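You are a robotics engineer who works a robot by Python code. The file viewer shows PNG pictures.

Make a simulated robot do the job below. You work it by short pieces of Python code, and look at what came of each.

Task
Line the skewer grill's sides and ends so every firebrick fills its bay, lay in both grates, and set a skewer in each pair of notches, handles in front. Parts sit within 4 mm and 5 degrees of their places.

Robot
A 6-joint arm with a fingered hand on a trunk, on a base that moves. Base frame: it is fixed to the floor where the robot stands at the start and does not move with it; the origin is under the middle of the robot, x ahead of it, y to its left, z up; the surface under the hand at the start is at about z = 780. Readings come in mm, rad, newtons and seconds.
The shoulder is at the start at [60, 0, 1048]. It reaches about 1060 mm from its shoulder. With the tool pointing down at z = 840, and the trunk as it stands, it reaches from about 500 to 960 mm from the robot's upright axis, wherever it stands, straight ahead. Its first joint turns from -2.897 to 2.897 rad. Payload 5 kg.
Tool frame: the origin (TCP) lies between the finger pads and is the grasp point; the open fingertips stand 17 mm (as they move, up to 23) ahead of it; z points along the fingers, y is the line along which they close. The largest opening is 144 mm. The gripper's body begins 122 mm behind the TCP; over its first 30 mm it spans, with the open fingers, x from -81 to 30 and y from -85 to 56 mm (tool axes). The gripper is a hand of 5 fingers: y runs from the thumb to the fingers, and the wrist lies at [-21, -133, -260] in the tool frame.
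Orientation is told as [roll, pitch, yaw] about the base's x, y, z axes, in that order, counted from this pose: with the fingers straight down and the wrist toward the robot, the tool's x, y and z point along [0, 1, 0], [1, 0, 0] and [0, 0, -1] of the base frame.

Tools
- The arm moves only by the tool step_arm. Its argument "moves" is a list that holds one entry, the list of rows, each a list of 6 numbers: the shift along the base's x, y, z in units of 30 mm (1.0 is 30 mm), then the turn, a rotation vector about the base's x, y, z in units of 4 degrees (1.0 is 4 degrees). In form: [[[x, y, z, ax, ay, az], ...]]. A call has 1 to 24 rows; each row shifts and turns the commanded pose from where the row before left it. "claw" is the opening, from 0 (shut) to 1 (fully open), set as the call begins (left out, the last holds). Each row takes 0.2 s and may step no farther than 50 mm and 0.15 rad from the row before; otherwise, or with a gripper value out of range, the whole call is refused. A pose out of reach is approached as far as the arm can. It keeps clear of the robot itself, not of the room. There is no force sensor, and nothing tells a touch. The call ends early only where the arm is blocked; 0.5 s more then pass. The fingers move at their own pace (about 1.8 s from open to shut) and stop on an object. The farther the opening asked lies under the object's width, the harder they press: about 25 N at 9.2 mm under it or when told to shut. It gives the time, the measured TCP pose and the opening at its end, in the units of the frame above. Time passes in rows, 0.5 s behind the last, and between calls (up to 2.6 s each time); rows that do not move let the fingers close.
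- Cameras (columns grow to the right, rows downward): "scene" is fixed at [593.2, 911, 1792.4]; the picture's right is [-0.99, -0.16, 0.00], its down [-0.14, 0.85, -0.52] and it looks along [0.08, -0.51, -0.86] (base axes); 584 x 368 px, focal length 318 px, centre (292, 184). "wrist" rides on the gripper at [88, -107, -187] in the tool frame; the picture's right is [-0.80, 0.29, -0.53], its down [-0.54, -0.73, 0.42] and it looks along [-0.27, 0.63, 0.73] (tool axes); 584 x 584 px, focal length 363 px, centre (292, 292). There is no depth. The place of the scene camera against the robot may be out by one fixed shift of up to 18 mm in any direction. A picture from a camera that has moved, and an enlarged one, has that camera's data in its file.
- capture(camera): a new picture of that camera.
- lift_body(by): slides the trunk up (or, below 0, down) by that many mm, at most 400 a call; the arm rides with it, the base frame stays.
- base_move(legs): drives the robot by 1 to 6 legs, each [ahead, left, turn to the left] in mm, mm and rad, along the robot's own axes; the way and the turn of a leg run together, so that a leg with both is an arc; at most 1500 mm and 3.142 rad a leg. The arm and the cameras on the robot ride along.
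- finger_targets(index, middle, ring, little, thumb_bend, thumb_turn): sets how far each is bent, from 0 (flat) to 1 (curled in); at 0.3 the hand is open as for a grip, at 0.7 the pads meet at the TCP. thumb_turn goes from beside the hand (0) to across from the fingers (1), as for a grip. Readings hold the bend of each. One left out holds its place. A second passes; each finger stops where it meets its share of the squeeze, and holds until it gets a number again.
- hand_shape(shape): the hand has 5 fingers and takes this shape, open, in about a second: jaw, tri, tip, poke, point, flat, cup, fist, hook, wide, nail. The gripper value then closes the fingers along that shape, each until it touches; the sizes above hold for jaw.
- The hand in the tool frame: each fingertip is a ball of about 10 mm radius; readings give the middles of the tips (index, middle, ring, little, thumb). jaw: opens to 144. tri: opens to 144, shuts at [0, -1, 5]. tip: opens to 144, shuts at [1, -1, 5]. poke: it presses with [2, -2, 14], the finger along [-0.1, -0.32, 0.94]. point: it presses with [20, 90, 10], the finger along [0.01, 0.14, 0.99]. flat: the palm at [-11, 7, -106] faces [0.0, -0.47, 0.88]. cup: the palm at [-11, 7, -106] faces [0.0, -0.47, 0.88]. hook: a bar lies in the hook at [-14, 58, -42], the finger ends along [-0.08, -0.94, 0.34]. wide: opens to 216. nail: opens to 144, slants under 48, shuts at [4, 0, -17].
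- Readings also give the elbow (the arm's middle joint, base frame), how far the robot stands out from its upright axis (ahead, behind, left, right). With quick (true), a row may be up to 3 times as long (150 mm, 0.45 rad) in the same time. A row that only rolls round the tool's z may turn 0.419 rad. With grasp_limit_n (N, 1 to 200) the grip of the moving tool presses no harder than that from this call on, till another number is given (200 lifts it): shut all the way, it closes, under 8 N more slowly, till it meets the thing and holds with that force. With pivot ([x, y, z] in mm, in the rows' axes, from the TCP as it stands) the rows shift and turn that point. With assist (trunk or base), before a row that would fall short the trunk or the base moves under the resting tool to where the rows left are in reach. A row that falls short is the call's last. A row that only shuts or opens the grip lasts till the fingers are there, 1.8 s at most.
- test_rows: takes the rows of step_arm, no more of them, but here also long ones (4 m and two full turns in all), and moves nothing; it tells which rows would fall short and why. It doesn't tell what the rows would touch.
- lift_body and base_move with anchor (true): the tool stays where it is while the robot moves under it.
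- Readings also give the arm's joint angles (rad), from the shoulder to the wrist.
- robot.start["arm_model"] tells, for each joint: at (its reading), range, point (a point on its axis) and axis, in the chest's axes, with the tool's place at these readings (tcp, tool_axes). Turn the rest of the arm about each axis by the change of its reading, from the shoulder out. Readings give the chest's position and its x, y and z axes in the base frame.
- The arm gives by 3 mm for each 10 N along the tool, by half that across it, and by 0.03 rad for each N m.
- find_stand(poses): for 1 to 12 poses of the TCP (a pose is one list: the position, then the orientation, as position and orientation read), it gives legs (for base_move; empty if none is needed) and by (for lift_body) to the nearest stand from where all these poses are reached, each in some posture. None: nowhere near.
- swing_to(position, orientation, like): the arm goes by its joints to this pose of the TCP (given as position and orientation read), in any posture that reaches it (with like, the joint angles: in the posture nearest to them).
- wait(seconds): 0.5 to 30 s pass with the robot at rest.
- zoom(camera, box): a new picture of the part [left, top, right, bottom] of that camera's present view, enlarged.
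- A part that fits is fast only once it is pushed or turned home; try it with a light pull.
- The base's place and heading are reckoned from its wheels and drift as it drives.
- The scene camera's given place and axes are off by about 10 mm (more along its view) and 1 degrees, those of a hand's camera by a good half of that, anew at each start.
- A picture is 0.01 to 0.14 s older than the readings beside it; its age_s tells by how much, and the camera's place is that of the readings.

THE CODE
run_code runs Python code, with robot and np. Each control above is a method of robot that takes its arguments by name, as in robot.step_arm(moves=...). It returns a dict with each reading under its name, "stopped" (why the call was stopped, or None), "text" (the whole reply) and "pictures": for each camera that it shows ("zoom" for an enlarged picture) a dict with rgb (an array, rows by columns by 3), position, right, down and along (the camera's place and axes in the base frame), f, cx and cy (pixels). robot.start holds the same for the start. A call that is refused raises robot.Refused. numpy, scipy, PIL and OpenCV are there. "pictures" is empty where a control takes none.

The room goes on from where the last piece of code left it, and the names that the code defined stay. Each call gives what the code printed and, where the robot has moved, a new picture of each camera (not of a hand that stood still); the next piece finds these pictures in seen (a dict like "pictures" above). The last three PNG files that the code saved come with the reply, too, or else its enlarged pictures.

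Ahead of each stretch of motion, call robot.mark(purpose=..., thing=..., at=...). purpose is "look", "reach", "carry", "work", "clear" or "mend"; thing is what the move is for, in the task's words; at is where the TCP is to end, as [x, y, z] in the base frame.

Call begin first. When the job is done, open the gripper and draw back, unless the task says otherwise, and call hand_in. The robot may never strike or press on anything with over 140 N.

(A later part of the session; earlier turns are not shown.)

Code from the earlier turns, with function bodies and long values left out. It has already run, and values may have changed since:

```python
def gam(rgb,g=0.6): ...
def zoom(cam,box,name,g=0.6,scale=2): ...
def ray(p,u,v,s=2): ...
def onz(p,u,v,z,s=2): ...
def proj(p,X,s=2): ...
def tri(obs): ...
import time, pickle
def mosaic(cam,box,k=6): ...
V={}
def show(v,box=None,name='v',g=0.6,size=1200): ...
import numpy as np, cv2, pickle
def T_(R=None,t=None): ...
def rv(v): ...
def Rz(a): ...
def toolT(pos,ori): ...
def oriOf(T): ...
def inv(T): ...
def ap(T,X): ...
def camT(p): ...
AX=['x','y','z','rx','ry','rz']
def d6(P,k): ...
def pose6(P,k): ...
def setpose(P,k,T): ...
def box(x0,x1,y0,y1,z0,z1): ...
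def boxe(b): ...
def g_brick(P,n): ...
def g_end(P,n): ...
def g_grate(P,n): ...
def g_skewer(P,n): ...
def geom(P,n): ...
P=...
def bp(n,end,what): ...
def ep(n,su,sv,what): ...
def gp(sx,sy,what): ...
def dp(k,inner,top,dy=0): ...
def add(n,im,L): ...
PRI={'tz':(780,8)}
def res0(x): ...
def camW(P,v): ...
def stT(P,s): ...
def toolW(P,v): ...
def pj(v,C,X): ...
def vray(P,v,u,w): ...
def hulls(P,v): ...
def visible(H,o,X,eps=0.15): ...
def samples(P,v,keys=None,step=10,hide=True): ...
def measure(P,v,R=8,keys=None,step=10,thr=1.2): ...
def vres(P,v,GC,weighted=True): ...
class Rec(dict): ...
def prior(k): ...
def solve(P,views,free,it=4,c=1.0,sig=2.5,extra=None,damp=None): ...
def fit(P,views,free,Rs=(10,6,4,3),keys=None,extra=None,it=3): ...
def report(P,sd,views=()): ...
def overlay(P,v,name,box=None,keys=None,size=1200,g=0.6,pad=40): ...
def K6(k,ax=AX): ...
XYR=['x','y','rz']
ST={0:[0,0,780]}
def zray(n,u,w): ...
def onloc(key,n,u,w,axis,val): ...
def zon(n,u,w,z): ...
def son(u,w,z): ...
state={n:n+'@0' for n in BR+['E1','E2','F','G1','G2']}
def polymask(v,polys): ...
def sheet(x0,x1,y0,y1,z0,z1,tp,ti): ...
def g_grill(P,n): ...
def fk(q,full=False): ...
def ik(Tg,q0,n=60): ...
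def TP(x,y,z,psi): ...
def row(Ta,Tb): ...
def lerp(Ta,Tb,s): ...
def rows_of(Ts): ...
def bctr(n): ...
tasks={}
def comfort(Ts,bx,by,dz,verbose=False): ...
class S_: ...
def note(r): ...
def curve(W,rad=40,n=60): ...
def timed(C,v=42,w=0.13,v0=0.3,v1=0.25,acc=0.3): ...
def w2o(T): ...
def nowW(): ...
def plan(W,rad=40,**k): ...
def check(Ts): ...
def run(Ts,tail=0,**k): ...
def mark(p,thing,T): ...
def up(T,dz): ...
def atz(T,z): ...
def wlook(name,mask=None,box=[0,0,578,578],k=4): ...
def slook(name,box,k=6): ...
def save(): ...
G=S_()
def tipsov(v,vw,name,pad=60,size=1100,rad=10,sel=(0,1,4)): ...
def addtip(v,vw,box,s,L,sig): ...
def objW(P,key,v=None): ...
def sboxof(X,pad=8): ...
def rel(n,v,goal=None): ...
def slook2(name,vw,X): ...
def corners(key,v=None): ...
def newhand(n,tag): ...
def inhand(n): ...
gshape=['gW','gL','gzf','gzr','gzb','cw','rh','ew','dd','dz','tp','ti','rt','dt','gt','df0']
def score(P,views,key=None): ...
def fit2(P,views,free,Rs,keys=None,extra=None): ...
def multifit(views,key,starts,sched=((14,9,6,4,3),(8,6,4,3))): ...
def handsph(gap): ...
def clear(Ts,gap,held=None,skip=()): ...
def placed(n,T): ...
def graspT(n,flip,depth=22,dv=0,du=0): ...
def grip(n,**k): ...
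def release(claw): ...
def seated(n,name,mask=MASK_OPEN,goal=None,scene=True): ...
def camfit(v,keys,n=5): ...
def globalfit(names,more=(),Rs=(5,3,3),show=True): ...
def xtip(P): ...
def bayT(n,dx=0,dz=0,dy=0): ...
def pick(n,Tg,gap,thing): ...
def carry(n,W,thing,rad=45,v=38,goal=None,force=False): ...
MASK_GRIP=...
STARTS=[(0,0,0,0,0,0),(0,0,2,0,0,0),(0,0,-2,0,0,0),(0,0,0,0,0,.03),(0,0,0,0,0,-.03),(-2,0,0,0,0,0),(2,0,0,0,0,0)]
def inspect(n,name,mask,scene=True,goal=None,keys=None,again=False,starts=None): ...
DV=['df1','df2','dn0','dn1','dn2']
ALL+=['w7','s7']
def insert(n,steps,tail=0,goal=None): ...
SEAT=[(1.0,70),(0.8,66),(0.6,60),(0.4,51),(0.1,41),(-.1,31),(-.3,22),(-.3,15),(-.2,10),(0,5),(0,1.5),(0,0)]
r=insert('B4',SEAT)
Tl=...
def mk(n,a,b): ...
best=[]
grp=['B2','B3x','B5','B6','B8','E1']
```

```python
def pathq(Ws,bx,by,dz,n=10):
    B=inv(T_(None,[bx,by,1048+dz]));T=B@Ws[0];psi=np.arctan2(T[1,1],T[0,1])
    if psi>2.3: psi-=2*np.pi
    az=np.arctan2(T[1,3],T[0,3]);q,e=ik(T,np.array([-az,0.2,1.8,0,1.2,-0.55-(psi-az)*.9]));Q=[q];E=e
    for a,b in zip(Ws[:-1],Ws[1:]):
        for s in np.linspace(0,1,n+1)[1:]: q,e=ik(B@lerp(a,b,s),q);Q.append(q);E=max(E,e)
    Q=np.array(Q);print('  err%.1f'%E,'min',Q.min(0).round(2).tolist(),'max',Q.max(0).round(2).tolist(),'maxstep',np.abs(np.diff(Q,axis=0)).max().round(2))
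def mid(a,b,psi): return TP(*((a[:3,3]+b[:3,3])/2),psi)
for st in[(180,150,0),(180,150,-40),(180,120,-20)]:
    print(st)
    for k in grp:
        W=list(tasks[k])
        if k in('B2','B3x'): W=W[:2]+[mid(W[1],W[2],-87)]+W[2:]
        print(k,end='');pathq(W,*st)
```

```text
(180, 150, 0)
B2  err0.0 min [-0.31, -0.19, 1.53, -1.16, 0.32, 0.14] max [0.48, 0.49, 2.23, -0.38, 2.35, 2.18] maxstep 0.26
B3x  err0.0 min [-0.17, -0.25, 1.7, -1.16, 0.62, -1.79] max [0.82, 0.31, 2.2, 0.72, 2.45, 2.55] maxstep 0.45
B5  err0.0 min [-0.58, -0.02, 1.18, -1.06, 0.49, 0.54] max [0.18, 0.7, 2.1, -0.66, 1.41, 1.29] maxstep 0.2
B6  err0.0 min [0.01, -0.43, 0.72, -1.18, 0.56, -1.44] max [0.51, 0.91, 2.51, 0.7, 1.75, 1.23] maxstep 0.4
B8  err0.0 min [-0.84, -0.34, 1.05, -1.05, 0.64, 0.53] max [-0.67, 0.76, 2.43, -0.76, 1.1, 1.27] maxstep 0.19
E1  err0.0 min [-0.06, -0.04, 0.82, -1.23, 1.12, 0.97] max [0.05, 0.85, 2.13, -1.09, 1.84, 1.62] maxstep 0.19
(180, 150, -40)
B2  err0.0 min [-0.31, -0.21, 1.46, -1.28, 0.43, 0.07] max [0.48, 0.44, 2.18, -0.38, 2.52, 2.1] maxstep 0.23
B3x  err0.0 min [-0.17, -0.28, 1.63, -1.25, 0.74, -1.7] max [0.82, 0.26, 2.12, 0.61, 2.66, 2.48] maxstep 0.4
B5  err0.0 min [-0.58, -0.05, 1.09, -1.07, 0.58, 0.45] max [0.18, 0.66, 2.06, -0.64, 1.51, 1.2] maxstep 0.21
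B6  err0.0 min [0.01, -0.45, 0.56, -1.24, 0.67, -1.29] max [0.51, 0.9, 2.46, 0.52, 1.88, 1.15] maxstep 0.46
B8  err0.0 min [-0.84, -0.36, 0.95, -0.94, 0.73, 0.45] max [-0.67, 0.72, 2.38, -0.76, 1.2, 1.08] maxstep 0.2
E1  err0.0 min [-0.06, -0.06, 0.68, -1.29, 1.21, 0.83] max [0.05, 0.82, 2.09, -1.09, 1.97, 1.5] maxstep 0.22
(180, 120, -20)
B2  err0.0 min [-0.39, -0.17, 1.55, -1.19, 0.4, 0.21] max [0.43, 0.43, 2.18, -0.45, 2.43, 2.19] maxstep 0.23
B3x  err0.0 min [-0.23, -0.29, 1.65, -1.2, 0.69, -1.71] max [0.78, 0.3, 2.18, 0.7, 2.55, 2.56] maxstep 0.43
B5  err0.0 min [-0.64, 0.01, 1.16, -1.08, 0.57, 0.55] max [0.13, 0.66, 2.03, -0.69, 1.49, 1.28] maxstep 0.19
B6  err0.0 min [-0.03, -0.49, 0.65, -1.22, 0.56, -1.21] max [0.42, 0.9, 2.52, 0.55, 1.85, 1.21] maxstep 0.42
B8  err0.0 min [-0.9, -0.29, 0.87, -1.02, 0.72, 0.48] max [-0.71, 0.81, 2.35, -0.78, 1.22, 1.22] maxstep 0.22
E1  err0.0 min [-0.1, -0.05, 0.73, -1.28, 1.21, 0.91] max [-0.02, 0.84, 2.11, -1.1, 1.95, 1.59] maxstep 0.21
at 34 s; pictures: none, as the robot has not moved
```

```python
G.Tw=Tl
run(plan([atz(Tl,1005)],v=35))
Tg=graspT('B8',False);mark('reach','firebrick (115 mm)',Tg)
r=note(robot.base_move(legs=[[180,150,0]]));print(r['robot x, y, heading'])
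r=note(robot.lift_body(by=-30))
G.st=1;ST[1]=[180,150,780];G.Tw=None
for a in AX: PRI['st1.'+a]=(0,{'x':10,'y':10,'z':0.5,'rx':0.001,'ry':0.001,'rz':0.02}[a]);P['st1.'+a]=0.
Tpre=up(Tg,60)
Ts=plan([atz(Tpre,970),Tpre],rad=40);c=clear(Ts,37)
if check(Ts) and c[0]>12: r=run(Ts,tail=1,claw=0.255)
```

```text
t=35.3 pos [595.9, 324.9, 1004.0] ori [0.4, 0.29, 5.67] gap 44.9 q [-0.62, 0.19, 1.78, -0.7, 0.77, 0.64] chest [1.1, 1.5, 1047.7] 
  reading-goal (world) [ 0.6 -0.9 -1. ] rot deg [-0.01, 0.12, 0.46]
t=37.1 pos [773.4, 474.6, 1007.3] ori [0.4, 0.29, 5.67] gap 44.9 q [-0.62, 0.18, 1.78, -0.7, 0.77, 0.64] chest [179.6, 150.3, 1046.7] 
[178.0, 148.0, 0.0]
t=38.2 pos [775.1, 475.5, 976.2] ori [0.4, 0.29, 5.67] gap 44.9 q [-0.62, 0.19, 1.78, -0.7, 0.77, 0.64] chest [179.7, 151.0, 1018.5] 
clearance hand {} table 141 
rows 7 ikerr 0.0 qmin [-0.67, 0.19, 1.13, -0.77, 0.77, 0.6] qmax [-0.62, 0.69, 1.78, -0.69, 1.0, 0.65] max dq 0.17
every row is in reach
t=40.1 pos [889.5, 587.5, 938.8] ori [0.06, 0.11, 1.6] gap 34.7 q [-0.67, 0.69, 1.14, -0.77, 0.98, 0.64] chest [180.1, 151.5, 1018.4] 
  reading-goal (world) [-0.4 -0.2 -0.6] rot deg [0.05, 0.12, 0.17]
at 40 s; pictures: scene, wrist
```

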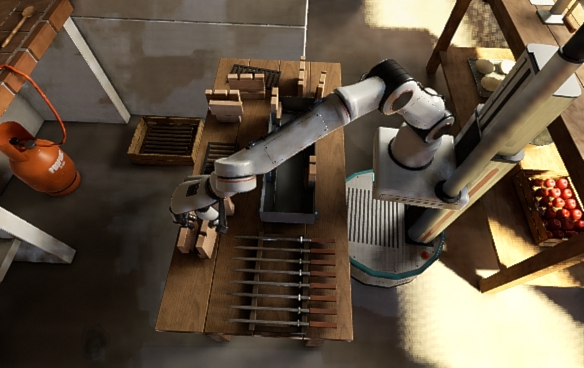

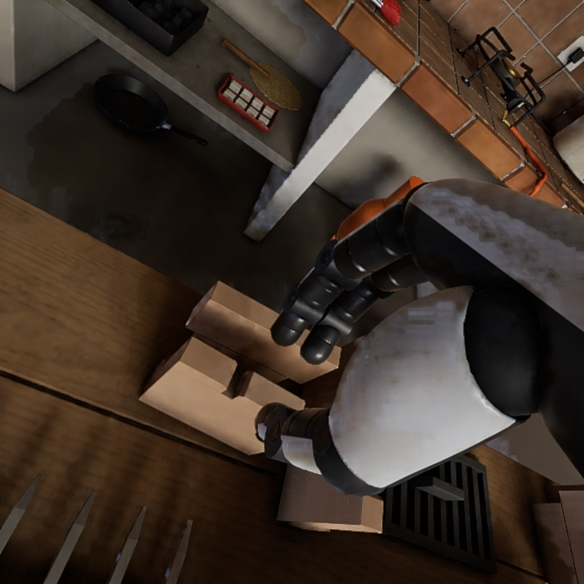

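```python
MASK_MID=[[(266,328),(281,290),(325,232),(385,205),(420,178),(584,178),(584,425),(520,425),(400,490),(370,502),(330,494),(260,462),(250,420),(270,398),(326,402),(338,368),(305,368)]]
v=wlook('w10',MASK_MID)
best=None
for dx in(-6,0,6):
    for dy in(-6,0,6):
        Q=dict(P);Q['st1.x']=dx;Q['st1.y']=dy
        fit2(Q,[v],K6('st1',XYR),(24,14,8,5,3));s=score(Q,[v]);print(dx,dy,round(s),[round(Q[k],3) for k in K6('st1',XYR)])
        if best is None or s>best[0]: best=(s,Q)
P.update(best[1])
sd=fit2(P,[v],K6('st1')+K6('vw10'),(5,3,3));report(P,sd,[v])
overlay(P,v,'v1',g=.5,box=[300,1000,2312,2312])
```

```text
-6 -6 110 [-0.588, -10.484, 0.008]
-6 0 405 [-1.737, 0.405, -0.001]
-6 6 213 [-2.338, 3.635, -0.001]
0 -6 237 [-1.4, -3.373, -0.001]
0 0 408 [-1.728, 0.392, -0.001]
0 6 242 [-2.61, 5.744, -0.003]
6 -6 91 [4.229, -4.858, -0.0]
6 0 135 [4.72, -0.693, 0.001]
6 6 66 [6.732, 1.138, 0.004]
st1.x=-1.52(1.00)  st1.y=0.27(1.50)  st1.z=-0.12(0.44)  st1.rx=-0.02(0.05)  st1.ry=0.03(0.04)  st1.rz=-0.07(0.11)  vw10.x=0.00(0.50)  vw10.y=-0.00(0.50)  vw10.z=0.12(0.44)  vw10.rx=0.03(0.05)  vw10.ry=-0.02(0.05)  vw10.rz=0.00(0.11)
  w10 B6@0 n21 med1.14; B7@0 n140 med0.45; B8@0 n275 med0.30; E1@0 n49 med1.70; E2@0 n128 med0.86; G2@0 n206 med0.67
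v1 box [300, 1000, 2312, 2312] scale 0.596
at 40 s; pictures: v1.png
```

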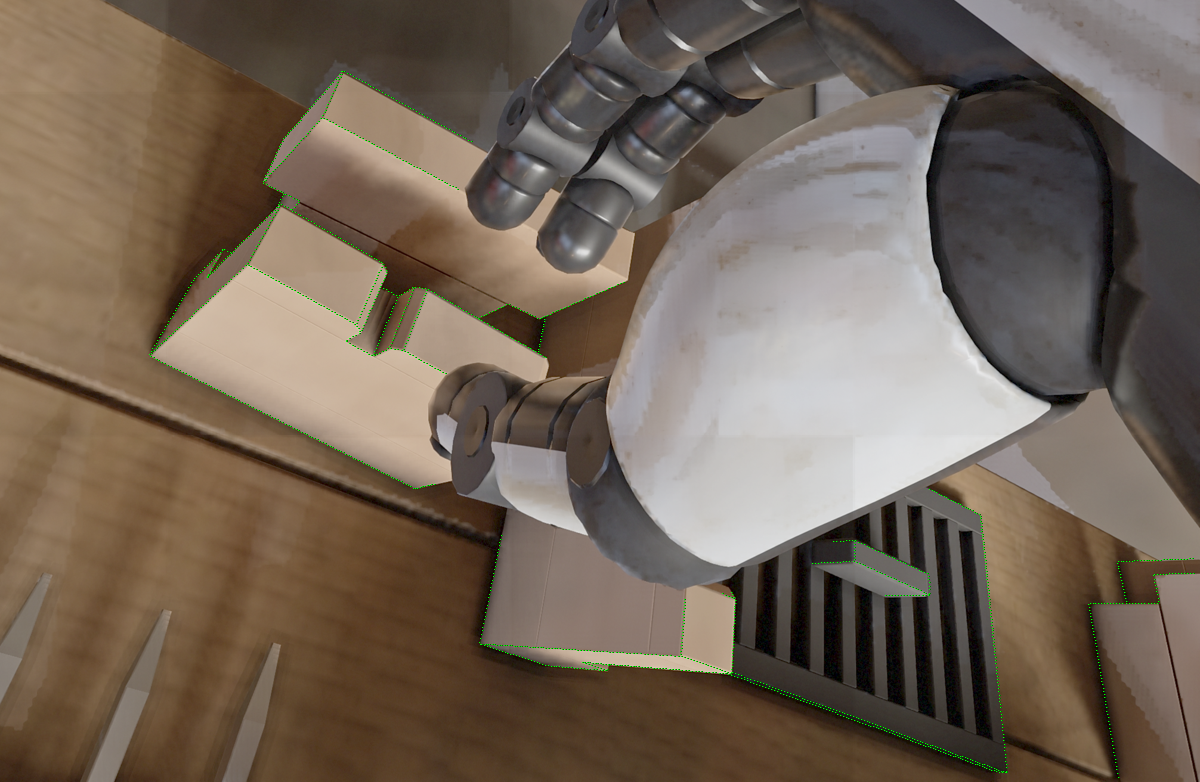

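```python
sd=fit2(P,[v,V['w7'],V['s0']],K6('st1')+K6('vw10')+K6('B8@0',XYR)+K6('E2@0',XYR)+K6('B7@0',XYR),(3,3))
G.Tw=toolW(P,v)
Tg=graspT('B8',False);print(Tg[:3,3],G.Tw[:3,3])
pick('B8',Tg,36,'')
Th=bayT('B8',2,78,0.5)@inv(inhand('B8'))
if carry('B8',[atz(Tg,1025),atz(Th,1045),Th],'firebrick (115 mm)',rad=[45,20]):
    inspect('B8','w11',MASK_GRIP)
    overlay(P,V['w11'],'v1',g=.5,box=[0,700,2100,2312])
```

```text
[889.9 587.7 879.4] [888.2 586.7 938.9]
clearance hand {'B8': 7.5, 'E2': 4.1} table 81 
t=41.5 pos [891.4, 587.9, 878.7] ori [0.06, 0.06, 1.6] gap 34.3 q [-0.67, 0.74, 1.21, -0.79, 0.86, 0.76] chest [180.1, 151.5, 1018.5] 
  reading-goal (world) [ 0.4 -0.3 -1.1] rot deg [0.05, 0.08, 0.1]
t=42.8 pos [891.7, 588.2, 879.2] ori [0.06, -0.06, 1.38] gap 13.0 q [-0.67, 0.74, 1.21, -0.79, 0.86, 0.76] chest [180.3, 152.0, 1018.7] 
[[14.0, 15.2, 6.3], [-11.4, 17.5, 5.5], [-35.3, -10.2, -81.6], [-51.4, -10.4, -91.2], [0.5, -19.9, 4.0]] [0.66, 0.67, 0.96, 0.98, 0.65, 1.0]
clearance hand {'E2': 24.3} table 114 load {'B4': 5.4, 'F': 7.7}
rows 17 ikerr 0.0 qmin [-0.83, -0.35, 1.06, -0.85, 0.86, 0.51] qmax [-0.67, 0.73, 2.27, -0.76, 1.13, 0.84] max dq 0.16
every row is in reach
t=47.2 pos [587.9, 422.7, 990.6] ori [0.17, -0.06, 5.67] gap 12.4 q [-0.83, -0.32, 2.27, -0.84, 0.9, 0.84] chest [180.2, 150.7, 1019.0] 
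  reading-goal (world) [ 1.3 -1.2  0.1] rot deg [0.17, -0.02, -0.36]
[[14.0, 15.2, 6.3], [-12.9, 16.0, 5.6], [-35.3, -6.4, -92.3], [-51.9, -7.8, -100.2], [-0.4, -19.1, 3.4]]
1273 1004 <- cam scores
302 302 301 302 302 302 302 302 <- scores
vw11.x=-1.16(0.05)  vw11.y=0.15(0.06)  vw11.z=0.09(0.12)  vw11.rx=0.02(0.02)  vw11.ry=0.02(0.01)  vw11.rz=-0.04(0.01)  B8@h11.x=-13.49(0.10)  B8@h11.y=-1.23(0.09)  B8@h11.z=-95.87(0.24)  B8@h11.rx=-0.92(0.06)  B8@h11.ry=1.08(0.05)  B8@h11.rz=1.07(0.08)
  w11 B1@g n144 med1.28; B3@0 n21 med0.62; B4@g n24 med0.53; B7@0 n236 med0.39; B8@h11 n290 med0.21; E2@0 n160 med0.33; F@0 n1909 med0.54; G1@0 n58 med0.55; G2@0 n54 med1.19
  s11 B4@g n45 med1.20; B8@h11 n163 med0.72; F@0 n167 med0.83
B8 off its place (grill axes): mm [-0.24, -1.1, 78.91] deg [-0.66, 1.03, 0.75]
v1 box [0, 700, 2100, 2312] scale 0.571
at 47 s; pictures: scene, wrist, v1.png
```

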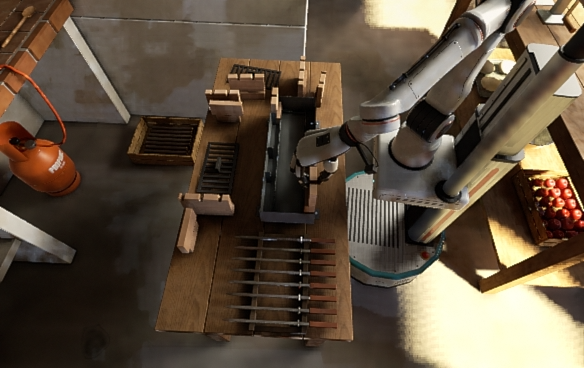

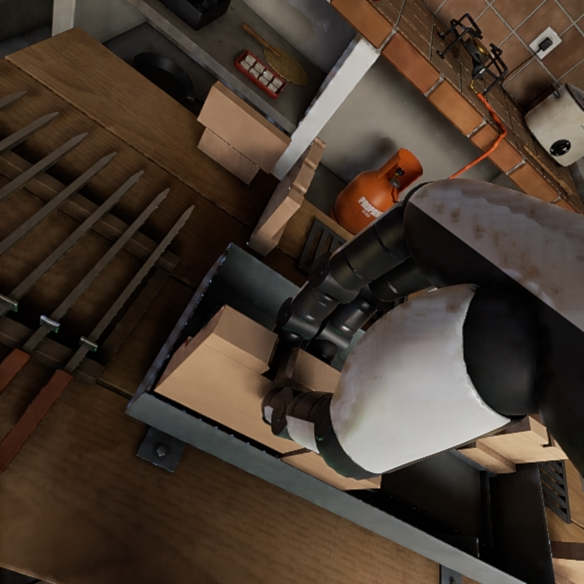

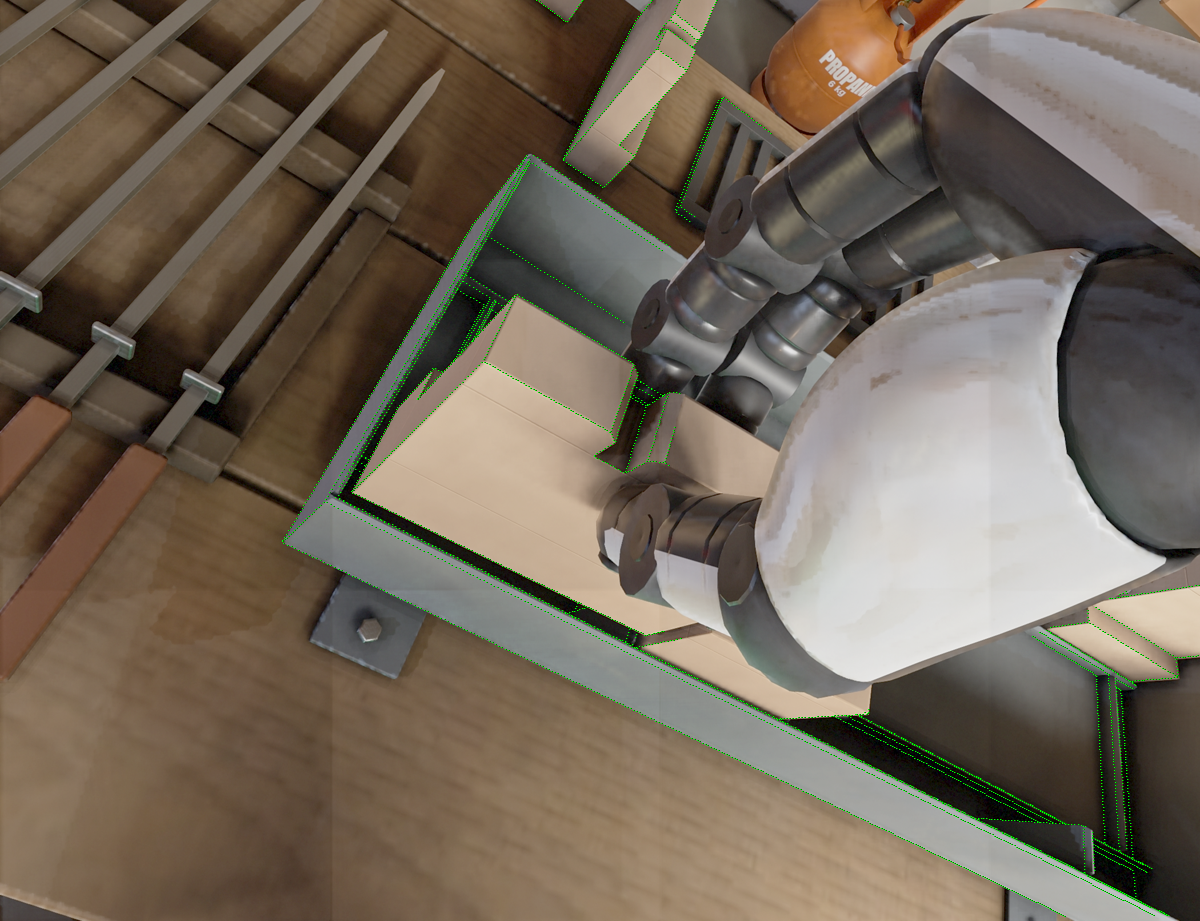

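```python
def zerr(): return (stT(P,G.st)@G.T)[2,3]-G.Tw[2,3]
def seat(n,thing,claw=0.3):
    r=insert(n,[(1.2,76),(1.2,73),(1.0,70),(0.8,66),(0.7,62),(0.6,58)])
    if r['stopped'] or zerr()>3: print('CAUGHT at entry');return False
    r=insert(n,[(0.4,51),(0.1,41),(-.1,31),(-.3,22),(-.4,15),(-.3,10),(0,5),(0,1.5),(0,0)])
    if r['stopped'] or zerr()>3.5: print('CAUGHT low');return False
    placed(n,bayT(n,0,0.8));G.Tl=G.Tw
    mark('clear',thing,atz(G.Tl,985));release(claw);return True
if seat('B8','firebrick (115 mm)',0.28):
    seated('B8','w12',MASK_MID)
```

```text
t=48.9 pos [586.8, 422.3, 968.5] ori [0.74, -0.92, 5.21] gap 12.4 q [-0.84, -0.31, 2.32, -0.89, 0.84, 0.95] chest [180.1, 150.7, 1019.0] 
  reading-goal (world) [ 0.2 -0.2 -1.7] rot deg [-0.22, 0.14, 0.26]
t=50.8 pos [587.3, 422.9, 913.1] ori [0.74, -0.92, 5.27] gap 11.3 q [-0.84, -0.23, 2.41, -0.99, 0.7, 1.17] chest [179.9, 150.6, 1019.2] 
  reading-goal (world) [1.3 0.5 0.9] rot deg [-0.22, 0.14, 0.31]
t=52.5 pos [586.3, 421.9, 912.8] ori [0.74, -0.92, 5.21] gap 39.7 q [-0.84, -0.23, 2.41, -1.0, 0.7, 1.18] chest [180.0, 150.6, 1019.0] 
192 192 <- scores
vw12.x=-1.00(0.05)  vw12.y=0.51(0.06)  vw12.z=0.15(0.13)  vw12.rx=-0.04(0.02)  vw12.ry=-0.06(0.01)  vw12.rz=0.10(0.01)  B8@g.x=-84.65(0.42)  B8@g.y=194.98(0.34)  B8@g.z=34.40(0.27)  B8@g.rx=-0.10(0.18)  B8@g.ry=-0.22(0.22)  B8@g.rz=-0.09(0.15)
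  w12 B1@g n57 med1.23; B4@g n25 med1.82; B7@0 n243 med0.93; B8@g n171 med0.36; E2@0 n182 med0.64; F@0 n1506 med0.64; G2@0 n43 med1.15
  s12 B4@g n26 med0.57; B8@g n129 med0.45; F@0 n148 med0.84
B8 off its place (grill axes): mm [-0.55, 0.53, 1.6] deg [-0.1, -0.22, -0.09]
at 53 s; pictures: scene, wrist, 324_zoom.png, 325_zoom.png, 326_zoom.png
```

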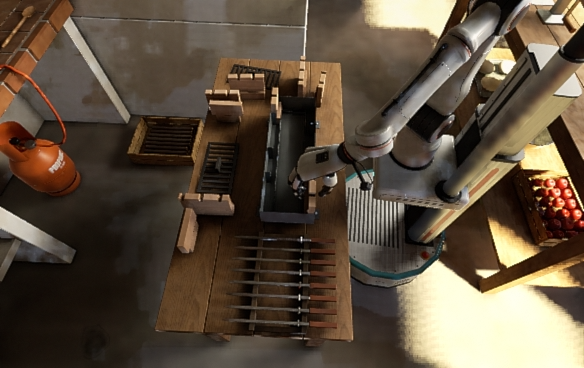

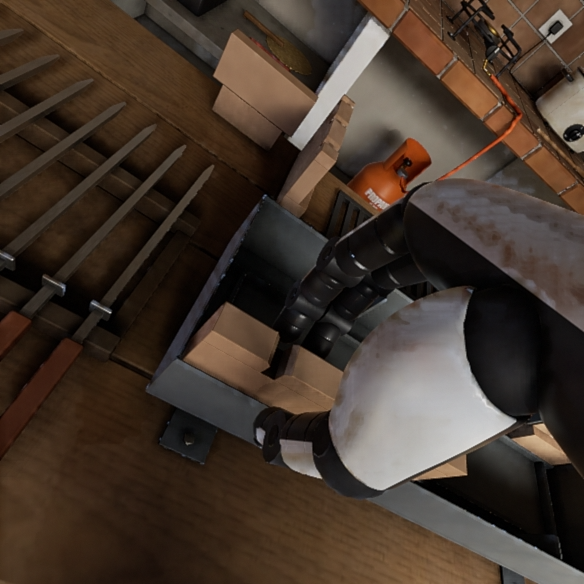

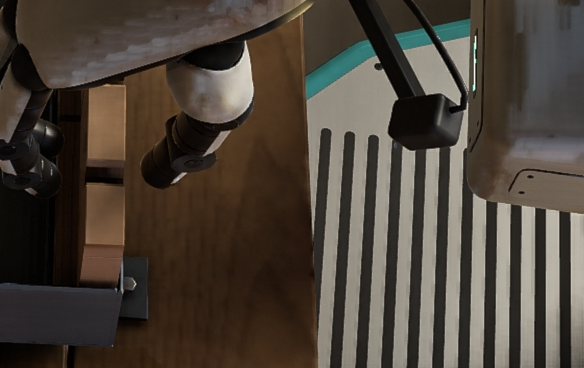

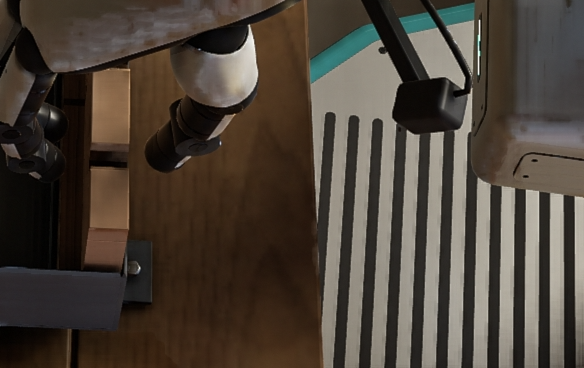

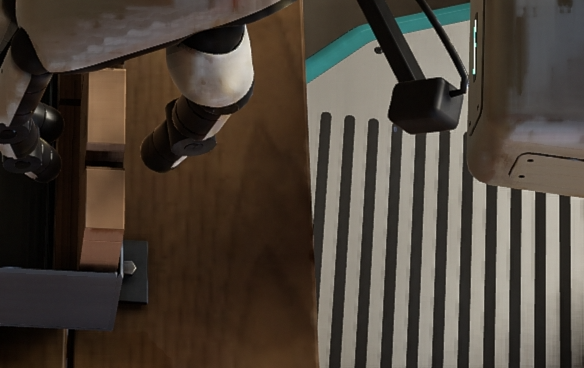

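```python
def approach(W,thing,Tg,gap,rad=40,minc=8,**k):
    Ts=plan(W,rad=rad);c=clear(Ts[3:],gap);ok=check(Ts)
    if ok and c[0]>minc:
        mark('reach',thing,Tg);r=run(Ts,tail=1,**k);return not r['stopped']
    print('NOT RUN');return False
def prelook(n,name,mask):
    v=wlook(name,mask);camfit(v,None,n=0)
    sd=fit2(P,[v],K6('v'+name),(3,))
    Q=dict(P);sd2=fit2(Q,[v],K6(state[n],XYR),(6,4,3),[state[n]])
    report(P,sd,[v]);print('  object shift',[round((Q[k]-P[k])*(57.3 if 'rz' in k else 1),2) for k in K6(state[n],XYR)])
    P.update(Q);G.Tw=toolW(P,v);return v
G.Tw=G.Tl
Tg=graspT('B5',True);Tpre=up(Tg,55);print(np.degrees(oriOf(Tg)))
if approach([atz(G.Tl,985),atz(Tpre,985),Tpre],'firebrick (145 mm)',Tg,40,rad=[30,40]):
    v=prelook('B5','w13',MASK_MID);overlay(P,v,'v1',g=.55)
```

```text
[  0.    0.  -79.1]
clearance hand {'B5': 23.0} table 136 
rows 20 ikerr 0.0 qmin [-0.84, -0.33, 1.23, -1.04, 0.69, 0.92] qmax [0.18, 0.63, 2.41, -0.88, 1.36, 1.19] max dq 0.16
every row is in reach
t=57.8 pos [918.8, -87.2, 935.2] ori [-0.4, -0.17, -78.55] gap 40.3 q [0.18, 0.62, 1.26, -1.04, 1.3, 1.1] chest [180.5, 149.3, 1018.2] 
  reading-goal (world) [1.2 1.3 0.5] rot deg [-0.26, 0.38, 0.52]
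806 301 <- cam scores
vw13.x=-0.10(0.03)  vw13.y=1.96(0.03)  vw13.z=-0.11(0.08)  vw13.rx=0.05(0.02)  vw13.ry=0.03(0.02)  vw13.rz=-0.14(0.01)
  w13 B5@0 n440 med0.89
  object shift [-0.02, 0.12, 0.0]
v1 box [0, 0, 2312, 2312] scale 0.519
at 58 s; pictures: scene, wrist, v1.png
```

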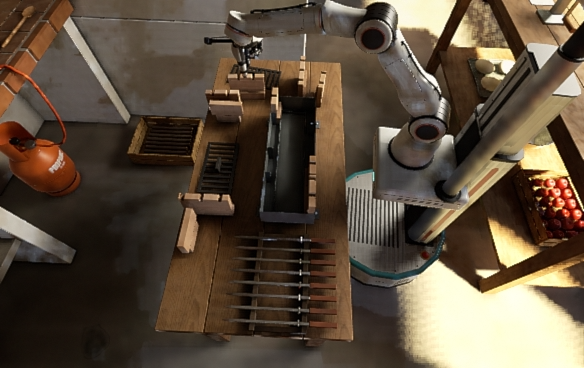

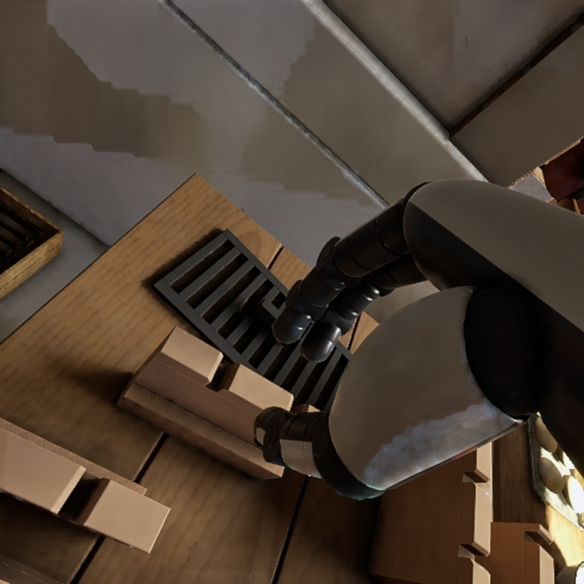

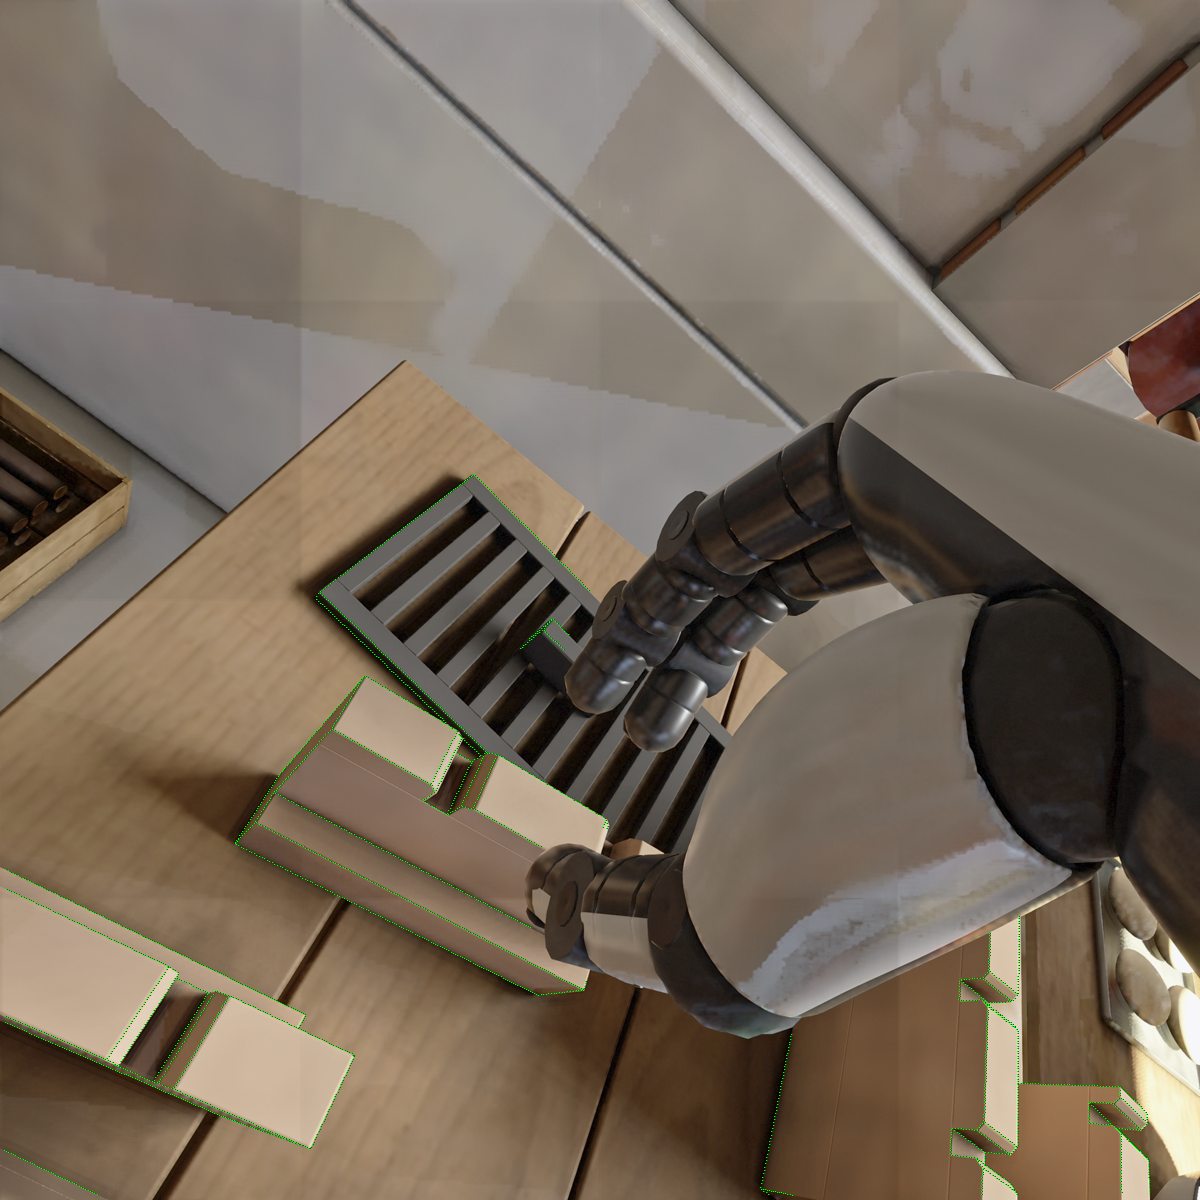

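```python
Tg=graspT('B5',True);print(Tg[:3,3],G.Tw[:3,3])
pick('B5',Tg,40,'')
Th=bayT('B5',2,79)@inv(inhand('B5'))
if carry('B5',[atz(Tg,1035),atz(Th,1025),Th],'firebrick (145 mm)',rad=[30,25]):
    inspect('B5','w14',MASK_GRIP)
    overlay(P,V['w14'],'v1',g=.5,box=[0,700,2100,2312])
```

```text
[915.8 -89.  879.4] [916.8 -90.2 934.1]
clearance hand {'B5': 9.1, 'B6': 24.5} table 81 
t=59.3 pos [915.7, -87.9, 879.0] ori [0.06, 0.0, -79.13] gap 40.3 q [0.17, 0.66, 1.33, -1.05, 1.2, 1.23] chest [180.5, 149.3, 1018.3] 
  reading-goal (world) [-1.9  0.5 -0.7] rot deg [0.0, -0.04, -0.05]
t=60.8 pos [916.4, -87.1, 879.1] ori [0.06, 0.0, -79.13] gap 16.1 q [0.18, 0.66, 1.33, -1.05, 1.2, 1.23] chest [180.5, 149.2, 1018.2] 
[[12.4, 17.6, 5.9], [-12.3, 17.2, 5.2], [-34.8, -9.5, -78.5], [-51.9, -11.9, -89.3], [-0.7, -19.7, 4.0]] [0.66, 0.66, 0.95, 0.97, 0.65, 1.0]
clearance hand {} table 114 load {'B1': 4.3, 'F': 8.7}
rows 22 ikerr 0.0 qmin [-0.59, -0.04, 1.11, -1.06, 0.75, 0.54] qmax [0.17, 0.67, 1.96, -0.67, 1.48, 1.22] max dq 0.13
every row is in reach
t=66.2 pos [730.3, 424.5, 992.0] ori [-0.29, -0.11, 6.07] gap 14.0 q [-0.59, -0.0, 1.97, -0.68, 0.75, 0.6] chest [179.7, 151.5, 1017.7] 
  reading-goal (world) [-1.4  0.8  0.5] rot deg [-0.28, -0.13, 0.04]
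[[11.5, 16.9, 5.3], [-11.8, 16.6, 4.1], [-35.9, -5.9, -92.8], [-52.4, -7.6, -100.0], [0.7, -19.3, 3.2]]
1430 833 <- cam scores
366 312 354 412 355 413 367 367 <- scores
vw14.x=-0.16(0.03)  vw14.y=1.07(0.08)  vw14.z=0.56(0.10)  vw14.rx=-0.04(0.03)  vw14.ry=-0.01(0.01)  vw14.rz=-0.06(0.01)  B5@h14.x=9.47(0.08)  B5@h14.y=2.06(0.10)  B5@h14.z=-96.90(0.26)  B5@h14.rx=-0.51(0.06)  B5@h14.ry=0.14(0.05)  B5@h14.rz=-180.62(0.05)
  w14 B1@g n127 med2.32; B5@h14 n473 med0.24; B6@0 n74 med0.41; B7@0 n247 med0.42; B8@g n51 med2.47; E1@0 n50 med0.30; E2@0 n196 med0.37; F@0 n2064 med0.62; G1@0 n161 med0.43; G2@0 n64 med1.25
  s14 B4@g n85 med0.43; B5@h14 n185 med0.81; B8@g n132 med0.38; F@0 n525 med0.78
B5 off its place (grill axes): mm [-4.27, 2.62, 79.01] deg [0.44, -0.16, -0.71]
v1 box [0, 700, 2100, 2312] scale 0.571
at 66 s; pictures: scene, wrist, v1.png
```

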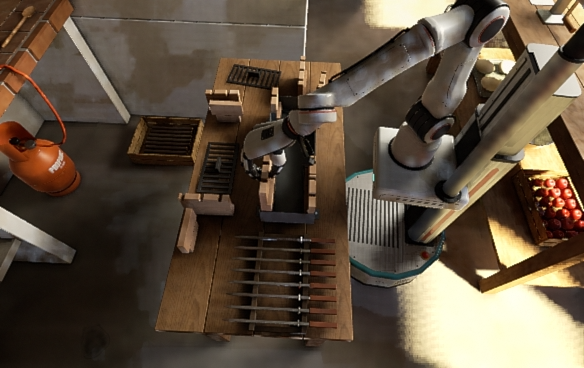

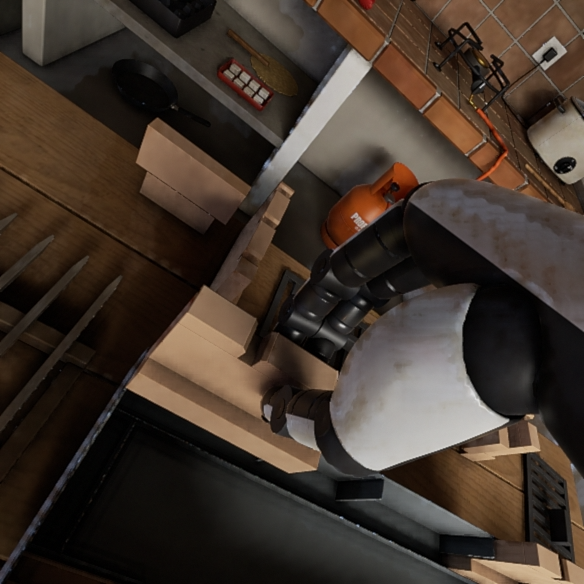

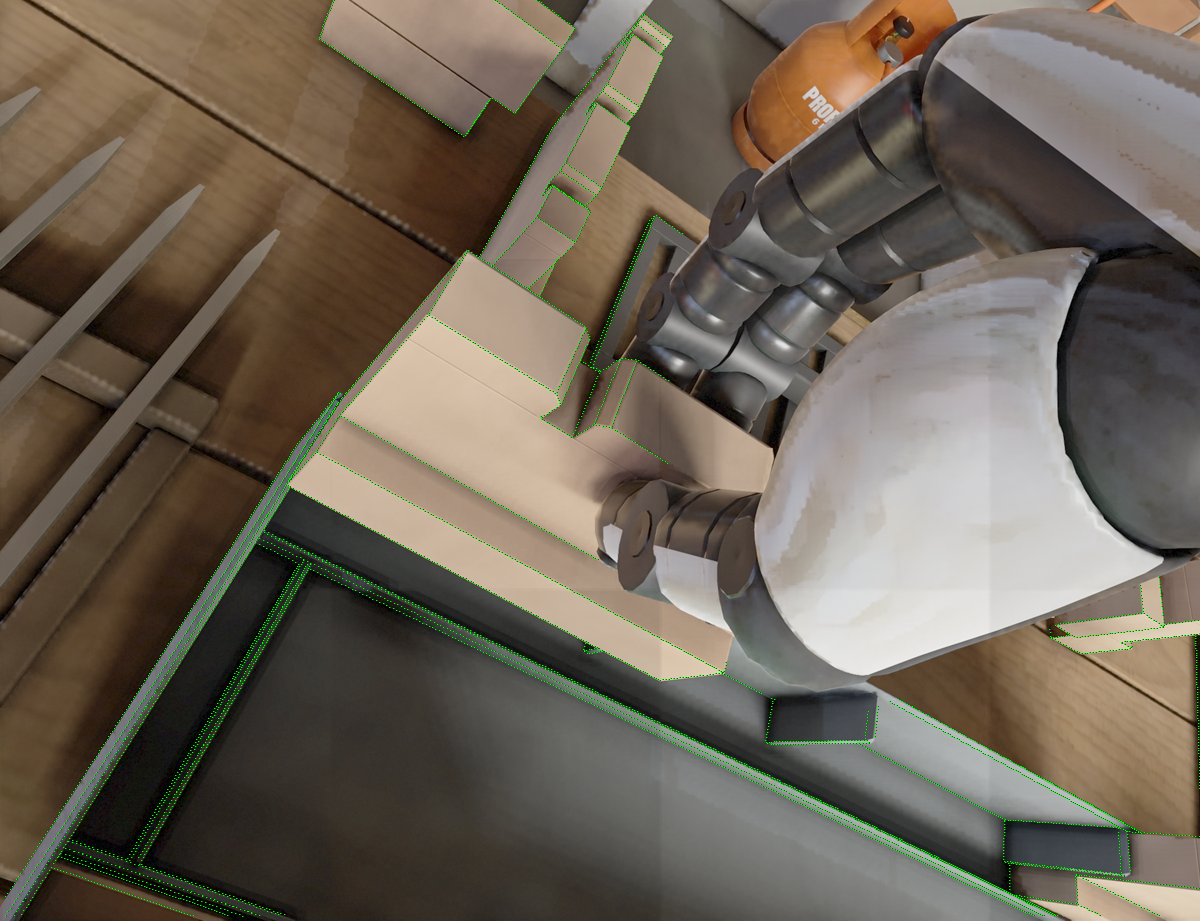

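```python
ALL+=['w9','w10','w11','w12','w13','w14','s14']
t0=time.time()
sd=globalfit(ALL,['gW','gL','gzf','gzr','H','H2','B5.L','B8.L','B7.L','B6.L','B8.n0','B8.n1','B7.n0','B7.n1','B7.n2','B6.n0','B6.n1','B5.n0','B5.n1','df1','df2','eL','el','eH','eh'],Rs=(6,4,3),show=False);rel('B5',V['w14']);print(time.time()-t0)
report(P,{},[V[k] for k in ALL[-7:]])
overlay(P,V['w14'],'v1',g=.5,box=[1200,1700,2312,2312])
```

```text
sc.x=7.07(0.90)  sc.y=3.90(0.60)  sc.z=-5.18(0.72)  sc.rx=-0.57(0.02)  sc.ry=1.00(0.03)  sc.rz=-0.01(0.03)  he.x=-2.48(0.33)  he.y=-0.34(0.36)  he.z=8.02(0.56)  he.rx=0.14(0.04)  he.ry=0.43(0.04)  he.rz=0.41(0.04)  tz=782.77(0.61)  gW=169.86(0.04)  gL=505.31(0.09)  gzf=32.95(0.06)  gzr=103.18(0.05)  H=113.62(0.05)  H2=38.91(0.05)  B5.L=144.78(0.10)  B8.L=114.88(0.10)  B7.L=159.64(0.23)  B6.L=129.63(0.22)  B8.n0=-44.34(0.07)  B8.n1=15.67(0.07)  B7.n0=-52.22(0.15)  B7.n1=7.78(0.15)  B7.n2=67.78(0.16)  B6.n0=-22.95(0.12)  B6.n1=37.05(0.13)  B5.n0=-30.75(0.07)  B5.n1=29.23(0.07)  df1=0.30(0.24)  df2=104.61(0.08)  eL=125.93(0.11)  el=95.01(0.16)  eH=99.70(0.08)  eh=41.03(0.14)  B1@g.x=84.30(0.12)  B1@g.y=-208.64(0.15)  B1@g.z=33.90(0.10)  B1@g.rx=-0.19(0.08)  B1@g.ry=-0.17(0.07)  B1@g.rz=180.76(0.08)  B4@g.x=-84.45(0.32)  B4@g.y=96.64(0.23)  B4@g.z=33.87(0.24)  B4@g.rx=0.00(0.13)  B4@g.ry=-0.03(0.17)  B4@g.rz=0.58(0.12)  B8@g.x=-85.03(0.11)  B8@g.y=195.06(0.30)  B8@g.z=34.38(0.25)  B8@g.rx=-0.05(0.17)  B8@g.ry=-0.04(0.09)  B8@g.rz=-0.02(0.12)  F@0.x=677.30(0.38)  F@0.y=236.93(0.33)  F@0.rz=5.97(0.04)  st1.x=-1.02(0.39)  st1.y=-0.96(0.54)  st1.z=-0.15(0.35)  st1.rx=-0.00(0.03)  st1.ry=0.02(0.03)  st1.rz=-0.03(0.05)
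B5 off its place (grill axes): mm [-4.28, 2.55, 78.81] deg [0.35, -0.15, -0.73]
80.12381720542908

  w9 B4@g n170 med0.39; B7@0 n311 med0.46; B8@0 n217 med0.23; E2@0 n118 med0.29; F@0 n1726 med0.47; G2@0 n138 med0.31
  w10 B6@0 n19 med0.14; B7@0 n139 med0.30; B8@0 n275 med0.26; E1@0 n49 med0.90; E2@0 n128 med0.36; G2@0 n204 med0.56
  w11 B1@g n144 med0.49; B3@0 n22 med0.30; B4@g n25 med1.06; B7@0 n236 med0.37; B8@h11 n291 med0.18; E2@0 n161 med0.26; F@0 n1905 med0.55; G1@0 n58 med0.60; G2@0 n51 med0.82
  w12 B1@g n54 med0.52; B4@g n30 med0.92; B7@0 n243 med0.82; B8@g n171 med0.29; E2@0 n182 med0.39; F@0 n1502 med0.63; G2@0 n44 med0.57
  w13 B2@0 n103 med0.26; B3@0 n226 med0.26; B5@0 n442 med0.66; B6@0 n383 med0.28; E1@0 n21 med0.34; G1@0 n164 med0.63
  w14 B1@g n129 med0.82; B5@h14 n473 med0.15; B6@0 n74 med0.56; B7@0 n248 med0.41; B8@g n52 med0.11; E1@0 n51 med0.21; E2@0 n197 med0.35; F@0 n2065 med0.64; G1@0 n160 med0.51; G2@0 n62 med0.57
  s14 B4@g n83 med0.56; B5@h14 n186 med0.67; B8@g n132 med0.51; F@0 n524 med0.72
v1 box [1200, 1700, 2312, 2312] scale 1.079
at 66 s; pictures: v1.png
```

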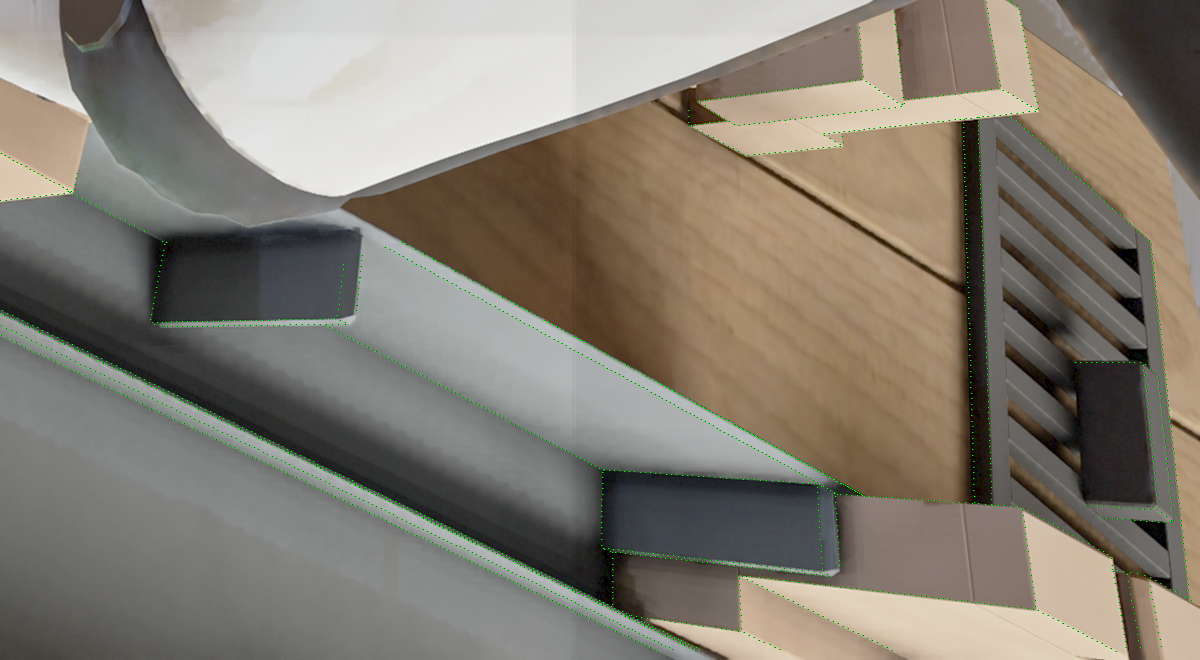

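```python
G.Tw=toolW(P,V['w14'])
if seat('B5','firebrick (145 mm)',0.26):
    seated('B5','w15',MASK_MID)
    Tg=graspT('B6',False,depth=18);Tpre=up(Tg,45)
    for g_ in(24,26,28,30): clear([Tpre,Tg],g_)
```

```text
t=67.8 pos [735.3, 423.0, 970.0] ori [-0.29, 0.29, 6.59] gap 14.0 q [-0.58, 0.02, 1.99, -0.68, 0.7, 0.62] chest [179.7, 151.5, 1017.7] 
  reading-goal (world) [ 2.2  0.2 -1.3] rot deg [0.11, 0.18, -0.06]
t=70.1 pos [734.8, 423.6, 913.9] ori [-0.34, 0.06, 6.59] gap 14.2 q [-0.58, 0.09, 2.06, -0.77, 0.56, 0.81] chest [179.6, 151.4, 1017.8] 
  reading-goal (world) [1.1 0.7 0.6] rot deg [0.07, -0.05, -0.06]
t=71.8 pos [735.8, 422.7, 911.0] ori [-0.4, 0.17, 6.53] gap 36.9 q [-0.58, 0.09, 2.06, -0.77, 0.55, 0.81] chest [179.4, 151.4, 1017.7] 
263 263 <- scores
vw15.x=0.36(0.02)  vw15.y=0.19(0.06)  vw15.z=-0.33(0.10)  vw15.rx=-0.14(0.03)  vw15.ry=-0.15(0.02)  vw15.rz=0.06(0.01)  B5@g.x=84.63(0.13)  B5@g.y=180.50(0.33)  B5@g.z=34.26(0.37)  B5@g.rx=-0.03(0.18)  B5@g.ry=0.22(0.08)  B5@g.rz=179.80(0.11)
  w15 B1@g n9 med1.43; B5@g n293 med0.28; B6@0 n40 med1.47; B7@0 n336 med1.75; B8@g n2 med1.05; E1@0 n57 med0.60; E2@0 n239 med0.82; F@0 n1830 med0.52; G1@0 n38 med2.00
  s15 B4@g n77 med0.55; B5@g n150 med0.44; B8@g n132 med0.71; F@0 n417 med0.75
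B5 off its place (grill axes): mm [0.5, 1.11, 1.31] deg [0.03, -0.22, -0.2]
clearance hand {'B6': 2.0, 'E1': -1.8} table 86 
clearance hand {'B6': 3.0, 'E1': -2.1} table 86 
clearance hand {'B6': 4.0, 'E1': -2.1} table 86 
clearance hand {'B6': 5.0, 'E1': -2.1} table 86
at 72 s; pictures: scene, wrist, 392_zoom.png, 393_zoom.png, 394_zoom.png
```

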